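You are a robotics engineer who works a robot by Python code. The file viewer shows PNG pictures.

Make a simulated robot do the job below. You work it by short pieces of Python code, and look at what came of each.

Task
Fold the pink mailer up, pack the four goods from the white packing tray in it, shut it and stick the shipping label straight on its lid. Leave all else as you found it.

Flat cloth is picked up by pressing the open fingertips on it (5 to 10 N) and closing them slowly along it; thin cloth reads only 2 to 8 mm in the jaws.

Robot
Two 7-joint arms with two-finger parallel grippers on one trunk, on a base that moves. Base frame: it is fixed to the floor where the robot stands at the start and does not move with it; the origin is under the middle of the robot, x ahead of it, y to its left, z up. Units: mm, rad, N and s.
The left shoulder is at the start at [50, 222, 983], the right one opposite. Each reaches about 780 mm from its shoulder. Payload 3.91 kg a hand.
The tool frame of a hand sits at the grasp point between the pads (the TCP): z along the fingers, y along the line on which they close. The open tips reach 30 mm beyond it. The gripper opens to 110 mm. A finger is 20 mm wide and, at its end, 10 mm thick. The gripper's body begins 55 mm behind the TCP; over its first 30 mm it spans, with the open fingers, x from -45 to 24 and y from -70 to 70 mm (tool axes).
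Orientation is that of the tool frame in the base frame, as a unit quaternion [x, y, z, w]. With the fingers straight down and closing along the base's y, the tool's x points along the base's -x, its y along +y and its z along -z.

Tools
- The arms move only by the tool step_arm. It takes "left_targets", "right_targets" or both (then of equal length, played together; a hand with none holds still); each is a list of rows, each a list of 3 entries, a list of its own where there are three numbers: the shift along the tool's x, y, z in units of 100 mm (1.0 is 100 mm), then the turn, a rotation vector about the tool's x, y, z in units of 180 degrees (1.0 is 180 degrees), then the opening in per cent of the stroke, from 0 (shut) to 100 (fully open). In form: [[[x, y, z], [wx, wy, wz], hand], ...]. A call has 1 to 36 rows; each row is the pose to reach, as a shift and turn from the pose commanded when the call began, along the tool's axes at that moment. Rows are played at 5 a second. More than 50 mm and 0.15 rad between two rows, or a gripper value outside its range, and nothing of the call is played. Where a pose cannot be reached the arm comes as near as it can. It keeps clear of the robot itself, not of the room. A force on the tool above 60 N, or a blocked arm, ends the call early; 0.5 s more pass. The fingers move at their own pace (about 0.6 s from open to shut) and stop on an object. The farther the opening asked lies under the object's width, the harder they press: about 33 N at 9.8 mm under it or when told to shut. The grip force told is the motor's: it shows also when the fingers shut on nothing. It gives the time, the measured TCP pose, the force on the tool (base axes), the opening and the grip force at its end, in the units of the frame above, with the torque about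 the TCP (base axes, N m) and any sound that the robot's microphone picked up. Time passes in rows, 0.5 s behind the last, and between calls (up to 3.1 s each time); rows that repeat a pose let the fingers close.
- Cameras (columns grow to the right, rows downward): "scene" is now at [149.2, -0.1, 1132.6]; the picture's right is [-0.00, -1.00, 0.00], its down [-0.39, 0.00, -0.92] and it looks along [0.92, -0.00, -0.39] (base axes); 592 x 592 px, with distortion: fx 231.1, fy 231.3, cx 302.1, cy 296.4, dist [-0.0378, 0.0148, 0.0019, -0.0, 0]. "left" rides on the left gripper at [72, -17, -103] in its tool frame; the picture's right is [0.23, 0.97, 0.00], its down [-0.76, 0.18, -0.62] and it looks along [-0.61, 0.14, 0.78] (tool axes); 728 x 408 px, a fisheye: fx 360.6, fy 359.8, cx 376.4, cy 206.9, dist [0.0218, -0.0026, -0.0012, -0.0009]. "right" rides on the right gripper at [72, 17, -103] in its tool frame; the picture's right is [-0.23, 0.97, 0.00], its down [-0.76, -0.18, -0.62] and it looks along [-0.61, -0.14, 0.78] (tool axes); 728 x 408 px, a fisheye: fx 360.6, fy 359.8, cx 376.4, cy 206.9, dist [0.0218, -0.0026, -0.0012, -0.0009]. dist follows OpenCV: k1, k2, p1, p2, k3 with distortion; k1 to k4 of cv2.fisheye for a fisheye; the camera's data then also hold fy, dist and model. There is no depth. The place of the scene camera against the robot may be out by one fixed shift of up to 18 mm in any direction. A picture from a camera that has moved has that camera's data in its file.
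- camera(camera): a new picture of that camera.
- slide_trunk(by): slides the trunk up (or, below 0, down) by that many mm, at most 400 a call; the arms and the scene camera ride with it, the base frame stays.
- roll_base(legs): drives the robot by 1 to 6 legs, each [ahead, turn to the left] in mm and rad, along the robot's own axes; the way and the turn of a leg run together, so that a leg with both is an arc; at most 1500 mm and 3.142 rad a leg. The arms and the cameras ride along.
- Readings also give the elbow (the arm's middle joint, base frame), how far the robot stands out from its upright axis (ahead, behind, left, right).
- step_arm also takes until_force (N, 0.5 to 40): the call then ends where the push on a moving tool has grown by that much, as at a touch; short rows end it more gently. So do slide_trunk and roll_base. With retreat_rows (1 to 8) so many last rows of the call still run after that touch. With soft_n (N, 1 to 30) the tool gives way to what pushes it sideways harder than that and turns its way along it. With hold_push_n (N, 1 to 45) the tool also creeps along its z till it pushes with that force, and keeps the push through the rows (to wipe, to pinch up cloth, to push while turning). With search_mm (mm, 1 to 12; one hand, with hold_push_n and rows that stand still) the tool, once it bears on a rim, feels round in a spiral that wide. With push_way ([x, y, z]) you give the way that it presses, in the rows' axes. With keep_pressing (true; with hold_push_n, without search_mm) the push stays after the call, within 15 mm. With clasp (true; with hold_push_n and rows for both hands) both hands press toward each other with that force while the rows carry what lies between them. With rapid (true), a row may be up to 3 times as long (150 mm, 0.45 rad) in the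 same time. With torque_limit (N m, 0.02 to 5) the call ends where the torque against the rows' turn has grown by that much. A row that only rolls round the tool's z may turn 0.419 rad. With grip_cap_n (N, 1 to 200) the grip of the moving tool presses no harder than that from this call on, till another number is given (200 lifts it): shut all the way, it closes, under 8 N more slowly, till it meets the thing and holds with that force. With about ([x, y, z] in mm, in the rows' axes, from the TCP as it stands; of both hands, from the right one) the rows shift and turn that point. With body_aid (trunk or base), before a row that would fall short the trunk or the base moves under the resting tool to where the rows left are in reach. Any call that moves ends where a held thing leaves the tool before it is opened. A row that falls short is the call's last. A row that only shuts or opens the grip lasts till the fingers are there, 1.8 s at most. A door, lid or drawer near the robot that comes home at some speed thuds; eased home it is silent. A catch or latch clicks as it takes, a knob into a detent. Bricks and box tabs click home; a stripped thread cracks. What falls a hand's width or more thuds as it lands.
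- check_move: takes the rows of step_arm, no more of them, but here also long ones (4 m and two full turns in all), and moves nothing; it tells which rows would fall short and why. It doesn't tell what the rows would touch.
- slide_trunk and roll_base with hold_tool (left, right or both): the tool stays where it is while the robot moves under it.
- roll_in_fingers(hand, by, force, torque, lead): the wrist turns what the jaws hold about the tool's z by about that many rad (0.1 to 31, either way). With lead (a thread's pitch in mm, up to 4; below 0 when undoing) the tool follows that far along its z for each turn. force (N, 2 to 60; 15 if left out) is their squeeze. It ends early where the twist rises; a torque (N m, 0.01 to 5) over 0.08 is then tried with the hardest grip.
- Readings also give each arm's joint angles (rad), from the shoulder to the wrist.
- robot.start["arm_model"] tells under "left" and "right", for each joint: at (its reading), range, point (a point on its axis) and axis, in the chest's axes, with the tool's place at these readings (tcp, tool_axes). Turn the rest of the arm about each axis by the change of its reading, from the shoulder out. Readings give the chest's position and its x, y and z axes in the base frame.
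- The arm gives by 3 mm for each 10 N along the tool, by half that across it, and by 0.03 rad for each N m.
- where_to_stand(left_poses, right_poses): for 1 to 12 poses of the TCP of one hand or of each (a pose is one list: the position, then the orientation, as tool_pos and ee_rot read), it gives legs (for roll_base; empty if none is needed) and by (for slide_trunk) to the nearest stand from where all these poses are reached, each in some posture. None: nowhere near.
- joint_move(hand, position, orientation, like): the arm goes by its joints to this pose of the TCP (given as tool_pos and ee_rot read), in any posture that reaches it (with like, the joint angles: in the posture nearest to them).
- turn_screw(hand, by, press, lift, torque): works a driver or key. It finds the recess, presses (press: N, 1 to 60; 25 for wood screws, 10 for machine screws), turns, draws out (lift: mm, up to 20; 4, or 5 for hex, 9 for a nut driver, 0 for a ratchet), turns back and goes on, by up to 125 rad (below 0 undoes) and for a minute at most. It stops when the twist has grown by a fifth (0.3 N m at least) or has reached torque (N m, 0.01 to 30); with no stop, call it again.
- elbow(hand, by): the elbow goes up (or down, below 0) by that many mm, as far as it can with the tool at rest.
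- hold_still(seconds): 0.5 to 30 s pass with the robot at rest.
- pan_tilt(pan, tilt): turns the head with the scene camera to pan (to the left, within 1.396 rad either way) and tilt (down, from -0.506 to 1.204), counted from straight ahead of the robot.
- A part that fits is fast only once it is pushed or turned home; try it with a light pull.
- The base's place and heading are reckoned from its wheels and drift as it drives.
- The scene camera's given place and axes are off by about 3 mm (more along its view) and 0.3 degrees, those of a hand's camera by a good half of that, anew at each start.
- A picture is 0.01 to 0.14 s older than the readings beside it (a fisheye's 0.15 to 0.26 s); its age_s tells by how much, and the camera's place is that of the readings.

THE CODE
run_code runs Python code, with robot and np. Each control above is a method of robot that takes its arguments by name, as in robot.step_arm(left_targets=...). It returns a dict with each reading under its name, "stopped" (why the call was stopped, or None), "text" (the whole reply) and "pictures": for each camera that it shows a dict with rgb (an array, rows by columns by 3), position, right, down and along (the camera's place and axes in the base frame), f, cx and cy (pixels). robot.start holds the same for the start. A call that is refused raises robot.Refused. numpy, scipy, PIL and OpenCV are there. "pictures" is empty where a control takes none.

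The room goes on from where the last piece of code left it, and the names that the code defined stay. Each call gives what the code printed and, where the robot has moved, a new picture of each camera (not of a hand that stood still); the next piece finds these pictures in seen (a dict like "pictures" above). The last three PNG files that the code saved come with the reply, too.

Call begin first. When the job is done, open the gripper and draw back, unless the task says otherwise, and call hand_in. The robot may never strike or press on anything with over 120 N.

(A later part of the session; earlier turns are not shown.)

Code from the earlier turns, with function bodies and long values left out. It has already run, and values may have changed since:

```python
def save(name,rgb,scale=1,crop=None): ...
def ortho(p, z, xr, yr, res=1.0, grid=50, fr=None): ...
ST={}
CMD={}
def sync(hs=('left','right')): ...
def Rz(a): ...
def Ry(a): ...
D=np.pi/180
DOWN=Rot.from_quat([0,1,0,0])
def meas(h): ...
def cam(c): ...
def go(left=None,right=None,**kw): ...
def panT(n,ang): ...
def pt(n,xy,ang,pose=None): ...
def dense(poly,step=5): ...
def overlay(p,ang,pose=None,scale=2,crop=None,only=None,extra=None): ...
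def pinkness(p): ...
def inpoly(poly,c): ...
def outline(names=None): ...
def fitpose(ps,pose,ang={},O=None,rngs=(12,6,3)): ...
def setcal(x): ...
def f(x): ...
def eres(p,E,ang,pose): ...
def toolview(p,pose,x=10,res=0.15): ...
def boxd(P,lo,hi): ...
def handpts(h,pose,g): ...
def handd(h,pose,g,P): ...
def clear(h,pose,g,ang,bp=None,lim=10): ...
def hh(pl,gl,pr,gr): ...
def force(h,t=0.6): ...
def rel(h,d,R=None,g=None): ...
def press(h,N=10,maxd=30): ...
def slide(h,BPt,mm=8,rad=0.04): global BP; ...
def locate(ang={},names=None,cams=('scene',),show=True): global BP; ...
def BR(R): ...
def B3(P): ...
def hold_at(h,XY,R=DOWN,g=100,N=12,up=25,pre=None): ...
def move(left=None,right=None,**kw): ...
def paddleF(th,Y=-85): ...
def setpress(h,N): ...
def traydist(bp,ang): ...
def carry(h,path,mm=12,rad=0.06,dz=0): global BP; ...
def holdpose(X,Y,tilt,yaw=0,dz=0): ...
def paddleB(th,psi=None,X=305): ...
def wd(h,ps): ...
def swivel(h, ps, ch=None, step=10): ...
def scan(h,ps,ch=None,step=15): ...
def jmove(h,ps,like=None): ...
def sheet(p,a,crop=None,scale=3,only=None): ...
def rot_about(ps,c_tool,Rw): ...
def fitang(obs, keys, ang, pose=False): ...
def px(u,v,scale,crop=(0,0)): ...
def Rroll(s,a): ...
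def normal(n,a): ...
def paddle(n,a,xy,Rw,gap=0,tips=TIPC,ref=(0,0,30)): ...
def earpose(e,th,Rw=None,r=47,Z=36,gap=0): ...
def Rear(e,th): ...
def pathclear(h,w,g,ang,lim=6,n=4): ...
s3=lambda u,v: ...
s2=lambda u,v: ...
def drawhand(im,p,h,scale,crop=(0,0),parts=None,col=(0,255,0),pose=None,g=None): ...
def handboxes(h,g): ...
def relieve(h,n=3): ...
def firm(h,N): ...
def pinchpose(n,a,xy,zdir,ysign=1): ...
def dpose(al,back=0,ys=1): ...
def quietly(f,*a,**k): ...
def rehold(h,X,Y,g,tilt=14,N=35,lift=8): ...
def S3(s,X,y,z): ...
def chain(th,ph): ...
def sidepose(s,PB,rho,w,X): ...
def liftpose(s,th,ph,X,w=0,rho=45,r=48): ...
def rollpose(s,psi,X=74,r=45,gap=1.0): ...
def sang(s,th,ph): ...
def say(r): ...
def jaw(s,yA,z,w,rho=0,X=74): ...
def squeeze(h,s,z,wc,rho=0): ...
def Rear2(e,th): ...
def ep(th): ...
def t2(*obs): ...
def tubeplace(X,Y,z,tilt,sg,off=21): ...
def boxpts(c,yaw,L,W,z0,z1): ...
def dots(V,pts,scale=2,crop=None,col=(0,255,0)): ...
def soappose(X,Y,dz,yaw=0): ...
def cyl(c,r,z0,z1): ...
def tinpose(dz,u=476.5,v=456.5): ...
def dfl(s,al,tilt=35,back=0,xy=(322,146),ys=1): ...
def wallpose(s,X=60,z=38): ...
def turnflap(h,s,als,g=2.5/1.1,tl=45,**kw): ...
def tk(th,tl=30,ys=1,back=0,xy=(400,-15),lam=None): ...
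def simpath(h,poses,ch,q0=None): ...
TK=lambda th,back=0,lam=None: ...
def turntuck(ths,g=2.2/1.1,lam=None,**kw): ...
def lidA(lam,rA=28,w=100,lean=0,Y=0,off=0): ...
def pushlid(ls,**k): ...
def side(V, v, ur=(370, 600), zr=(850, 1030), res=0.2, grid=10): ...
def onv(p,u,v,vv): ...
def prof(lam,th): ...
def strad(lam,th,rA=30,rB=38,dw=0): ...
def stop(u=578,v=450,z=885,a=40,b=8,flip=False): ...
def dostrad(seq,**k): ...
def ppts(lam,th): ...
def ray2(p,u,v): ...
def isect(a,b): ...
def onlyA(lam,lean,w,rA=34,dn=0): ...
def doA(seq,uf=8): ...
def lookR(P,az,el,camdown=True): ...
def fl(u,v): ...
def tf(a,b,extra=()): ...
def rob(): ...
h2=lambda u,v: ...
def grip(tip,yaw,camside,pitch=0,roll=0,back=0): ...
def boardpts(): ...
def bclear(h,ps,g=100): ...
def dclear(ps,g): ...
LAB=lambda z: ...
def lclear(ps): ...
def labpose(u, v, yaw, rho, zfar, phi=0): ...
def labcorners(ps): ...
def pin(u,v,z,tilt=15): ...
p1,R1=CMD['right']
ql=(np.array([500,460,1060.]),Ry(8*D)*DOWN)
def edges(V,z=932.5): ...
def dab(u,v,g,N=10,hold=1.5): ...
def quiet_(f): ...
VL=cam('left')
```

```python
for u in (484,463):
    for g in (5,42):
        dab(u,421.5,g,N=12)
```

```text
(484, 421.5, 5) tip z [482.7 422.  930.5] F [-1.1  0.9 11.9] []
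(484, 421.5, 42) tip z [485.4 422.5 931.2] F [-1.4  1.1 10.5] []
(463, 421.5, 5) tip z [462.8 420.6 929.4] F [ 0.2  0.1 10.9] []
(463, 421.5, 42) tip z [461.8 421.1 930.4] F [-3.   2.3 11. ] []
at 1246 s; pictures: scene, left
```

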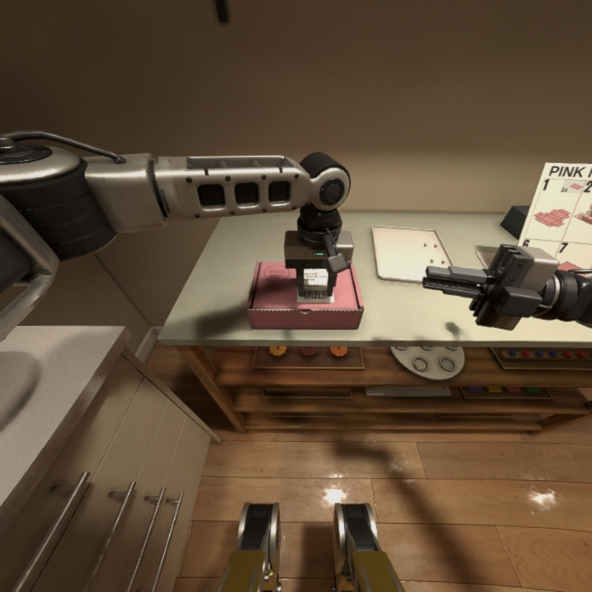

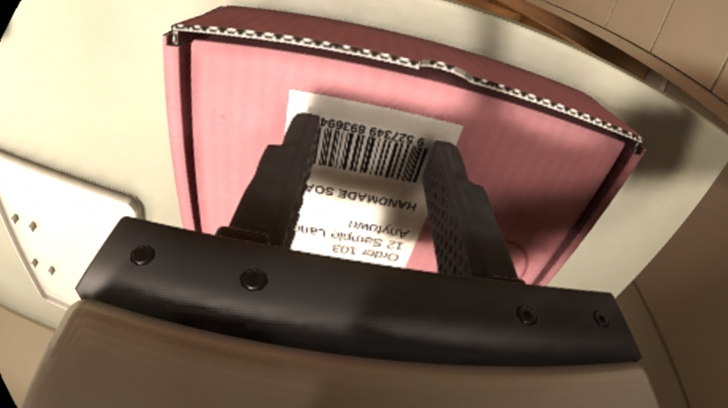

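```python
dab(506,421.5,22,N=14)
go(left=[(np.array([500,460,1060.]),Ry(8*D)*DOWN,100)])
V=cam('left')
o=ortho(V,932.5,(420,600),(310,570),0.2,grid=10)
print(type(o))
try:
    save('top',o)
except Exception as e:
    print(e)
S=cam('scene')
print(type(S), S.keys() if isinstance(S,dict) else None)
```

```text
(506, 421.5, 22) tip z [507.2 422.3 931.7] F [-1.4  2.  12.8] []
t=1258.9 stopped=None
  l p=[499.8, 460.8, 1061.1] F=[-0.1, 0.3, -0.4] T=[0.02, -0.07, 0.0] w=109.9 gf=0.0 q=[1.72, 0.13, -1.56, 1.04, 1.8, -1.74, 0.94]
  r p=[383.4, 234.9, 1051.2] F=[-0.1, 0.3, -0.4] T=[0.03, 0.03, 0.02] w=8.2 gf=0.0 q=[0.92, 1.45, -1.27, 2.0, 0.02, 0.74, -0.18]
  >>stops so far: 1
<class 'numpy.ndarray'>
unknown file extension: 
<class 'dict'> dict_keys(['position', 'right', 'down', 'along', 'f', 'cx', 'cy', 'fy', 'dist', 'model', 'age_s', 'rgb', 'raw', 'name', 'chest'])
at 1259 s; pictures: scene, left
```

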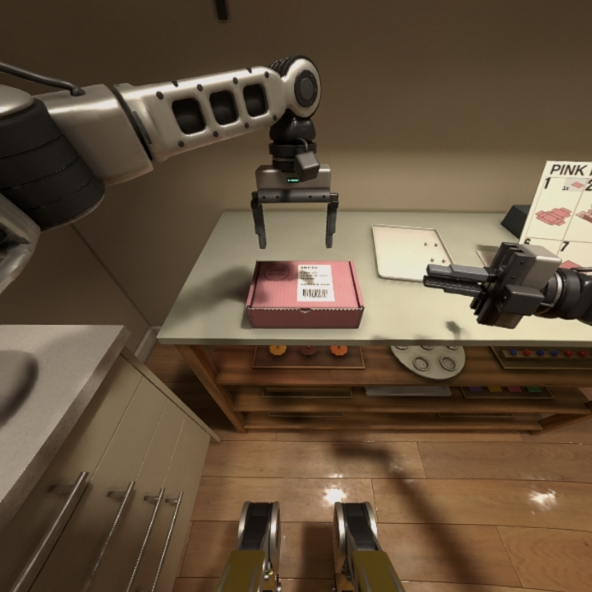

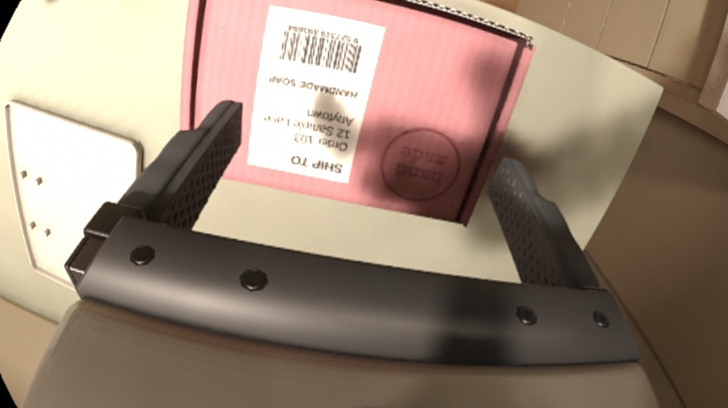

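```python
save('top.png',ortho(V,932.5,(420,600),(310,570),0.25,grid=20))
save('sc.png',S['rgb'],scale=5,crop=(230,240,390,345))
import os,glob
print(os.getcwd(), sorted(glob.glob('*.png'),key=os.path.getmtime)[:60])
```

```text
/workdir/runs/start0 ['c.png', 'b.png', 'a.png', 'top.png', 'sc.png']
at 1259 s; pictures: top.png, sc.png
```

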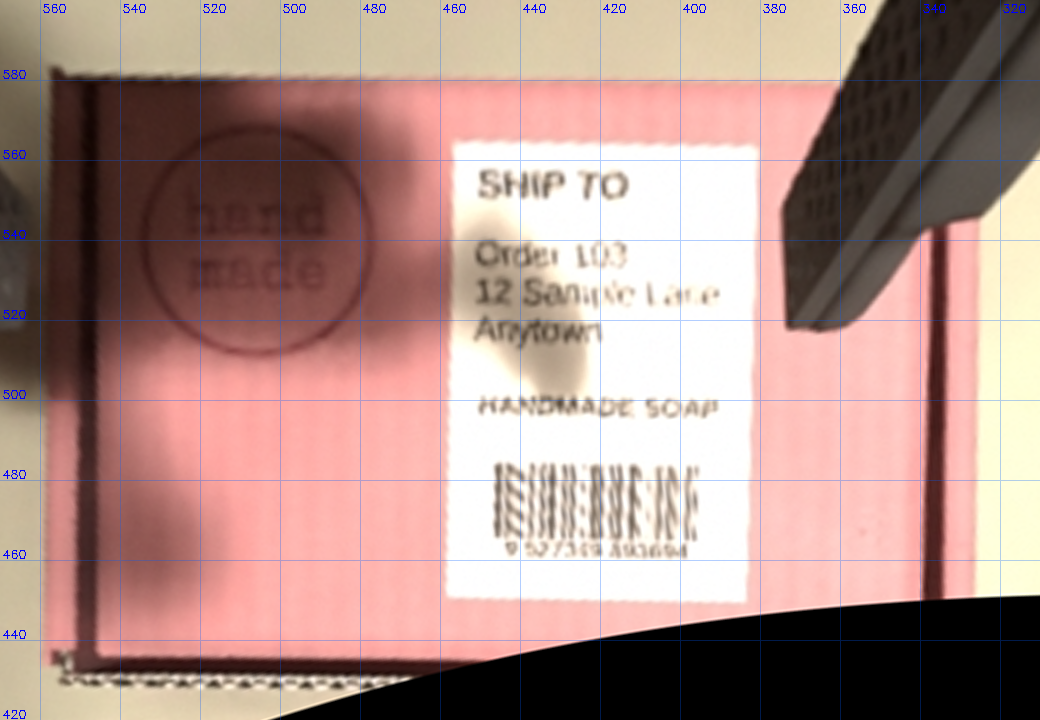

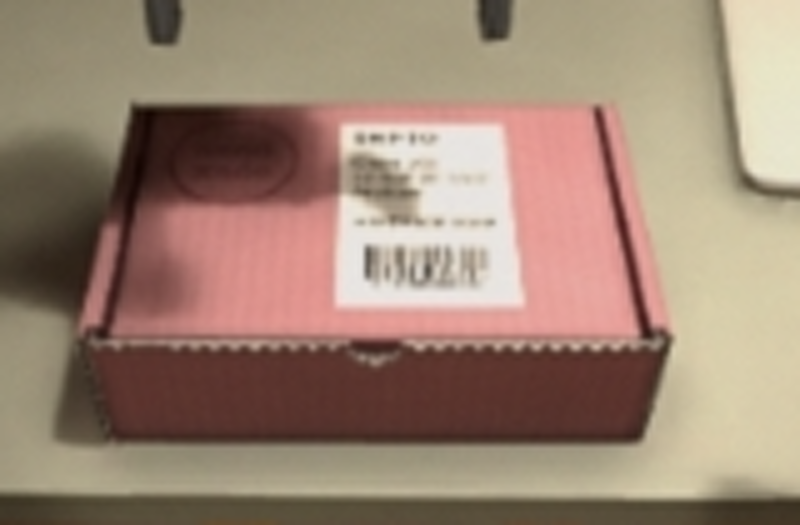

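```python
V0=V
R=Rz(-0.013)*Ry(-2*D)*DOWN; P=np.array([506,419,0.])-R.apply([0,0,30])
go(left=[(P+[0,0,943],R,22)]*2,mm=20,quiet=True)
r=quiet_(lambda: go(left=[(P+[0,0,924],R,22)],mm=1.0,until_force=2,quiet=True))
F=force('left',0.5); print(F, meas('left')[0])
if F[2]<2.5:
    quiet_(lambda: move(left=[(CMD['left'][0]+[0,0,-0.3*(3-F[2])],R)],quiet=True))
    print(force('left',0.5), meas('left')[0])
for i in range(3):
    quiet_(lambda: move(left=[(CMD['left'][0]+[0,1.0,0],R),(CMD['left'][0]+[0,2.0,0],R)],quiet=True))
    print(force('left',0.5).round(1), meas('left')[0].round(1))
quiet_(lambda: go(left=[(CMD['left'][0]+[0,0,12],R,22)],mm=4,quiet=True))
go(left=[(np.array([500,460,1060.]),Ry(8*D)*DOWN,100)])
V=cam('left')
save('top.png',ortho(V,932.5,(420,600),(310,570),0.25,grid=20))
```

```text
[0.14  0.332 0.2  ] [504.503 417.723 960.7  ]
[0.688 0.132 2.1  ] [504.209 417.667 960.6  ]
[-0.5 -1.4  2.6] [504.4 419.  962.7]
[ 0.3 -2.3  2.3] [503.9 422.3 962.5]
[ 0.1 -1.9  2.3] [503.9 424.1 962.6]
t=1270.7 stopped=None
  l p=[500.5, 460.1, 1061.4] F=[-0.3, -0.6, 0.0] T=[0.0, -0.01, 0.03] w=110.0 gf=0.2 q=[1.71, 0.13, -1.56, 1.05, 1.79, -1.75, 0.93]
  r p=[383.3, 234.9, 1050.8] F=[0.3, 1.0, 0.4] T=[0.04, -0.0, 0.01] w=8.2 gf=0.0 q=[0.92, 1.45, -1.28, 2.0, 0.03, 0.74, -0.19]
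  >>stops so far: 1
at 1271 s; pictures: scene, top.png
```

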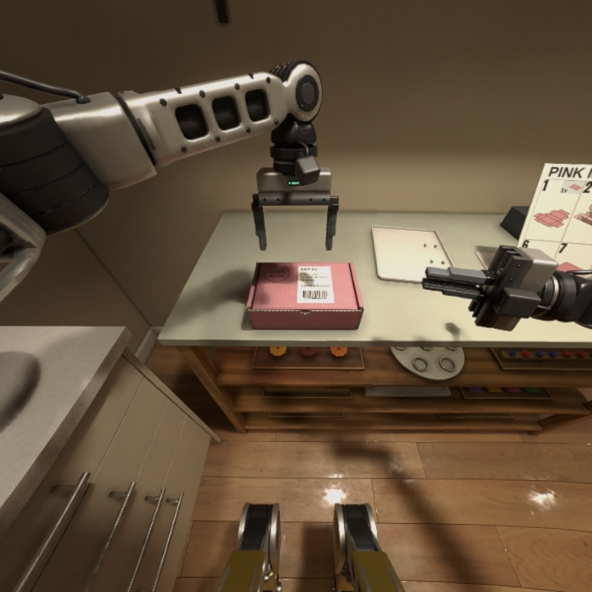

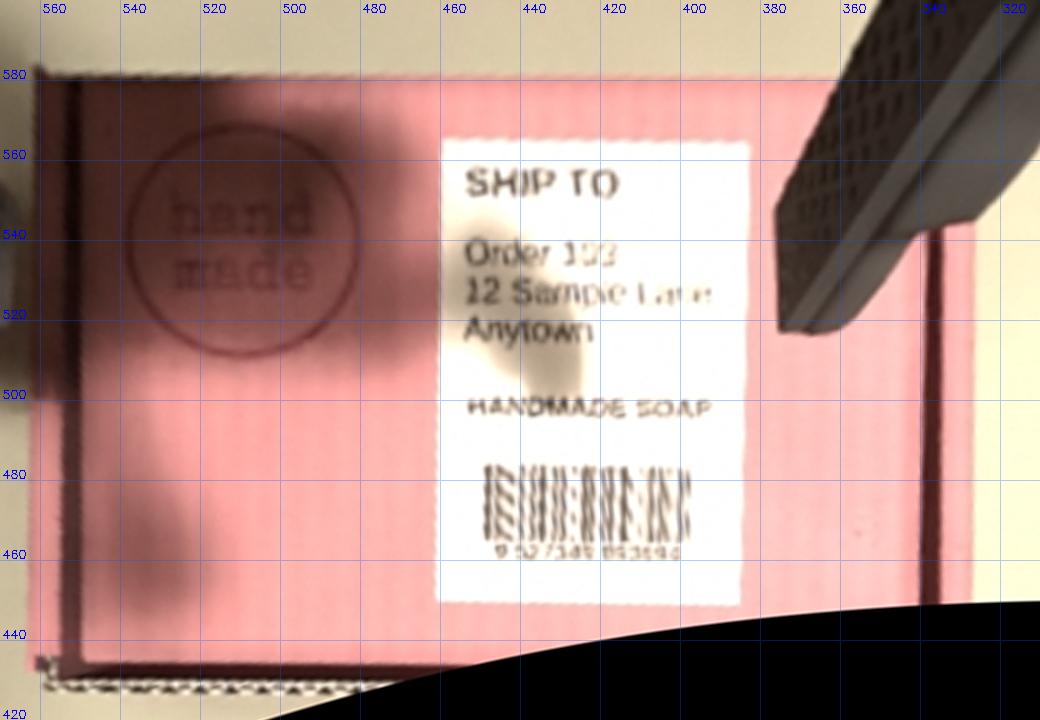

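```python
go(left=[(np.array([400,600,1090.]),Ry(8*D)*DOWN,100)])
p,Rr=CMD['right'][0],CMD['right'][1]
go(right=[(p,Rr,100)]*3,quiet=True)
r=robot.hold_still(seconds=5)
print(r['text'][-600:])
S=cam('scene')
save('sc.png',S['rgb'],scale=3,crop=(200,140,592,370))
```

```text
t=1272.4 stopped=None
  l p=[400.5, 602.1, 1091.2] F=[0.1, -0.2, 0.6] T=[0.02, -0.02, 0.02] w=110.0 gf=0.2 q=[1.76, 0.73, -1.48, 1.78, 1.88, -1.81, 1.1]
  r p=[383.4, 234.8, 1050.9] F=[0.1, 0.2, 0.0] T=[0.04, 0.02, -0.02] w=8.2 gf=0.0 q=[0.92, 1.45, -1.28, 2.0, 0.03, 0.74, -0.19]
  >>stops so far: 1
ght_ee_rot: [0.684, -0.24, 0.101, -0.681]
right_contact_force: [0.0, -0.1, 0.3]
right_mean force: [0.06, 0.06, 0.05]
right_wrist_torque: [-0.01, 0.02, -0.01]
right_grip_width: 110.2
right_gripper_force: 0.0
right_joint angles: [0.916, 1.449, -1.279, 1.997, 0.028, 0.738, -0.19]
right_elbow: [71.5, -90.4, 1146.5]
trunk travel left (down, up): [-420.0, 63.0]
robot x, y, heading: [73.9, 431.9, -0.19]
stands out: [484.0, 293.0, 468.0, 577.0]
chest position: [74.3, 432.7, 1177.9]
chest axes: [[0.9811, -0.1933, 0.0], [0.1933, 0.9811, 0.0], [0.0, 0.0, 1.0]]
head pan, tilt: [0.0, 0.799]
stops so far: 1
at 1279 s; pictures: scene, right, left, sc.png
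```

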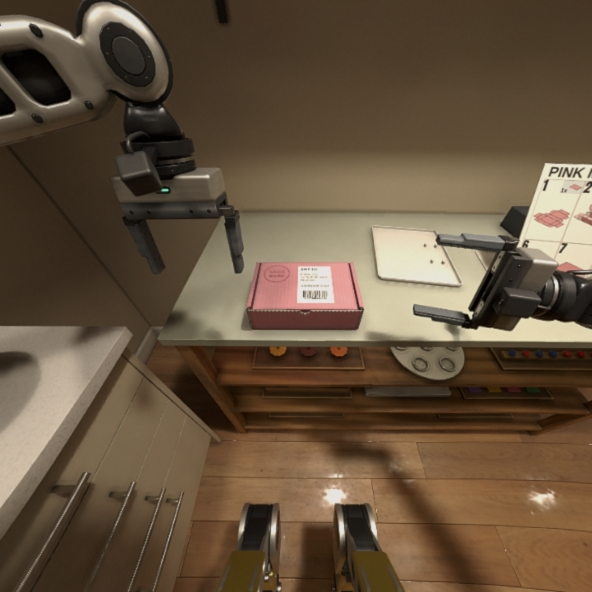

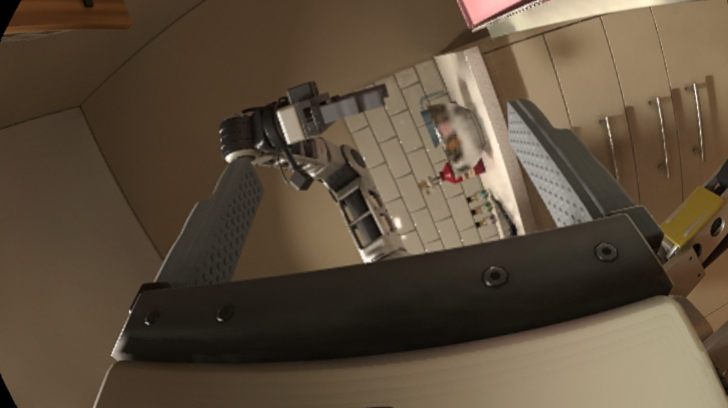

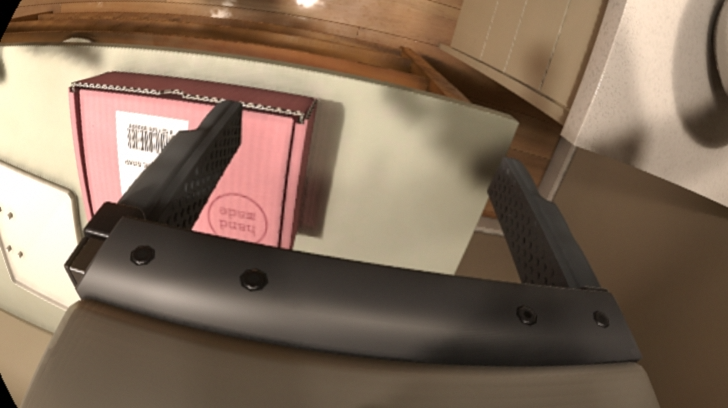

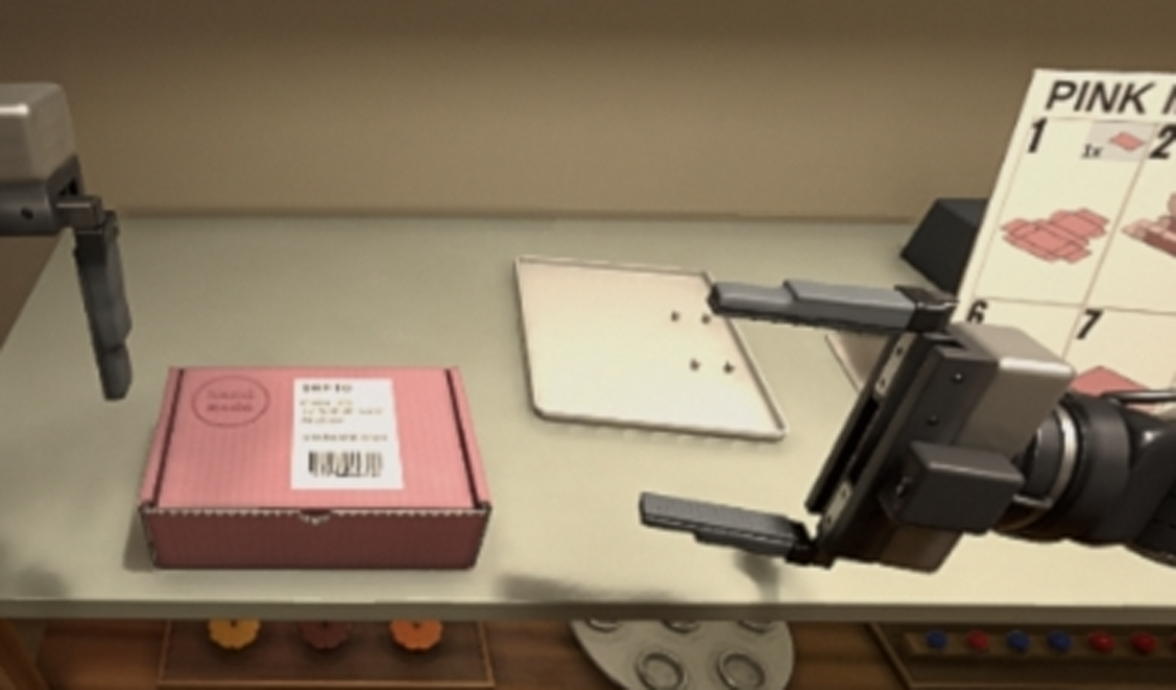

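Request:
hand_in()

```text
Handed in.
```

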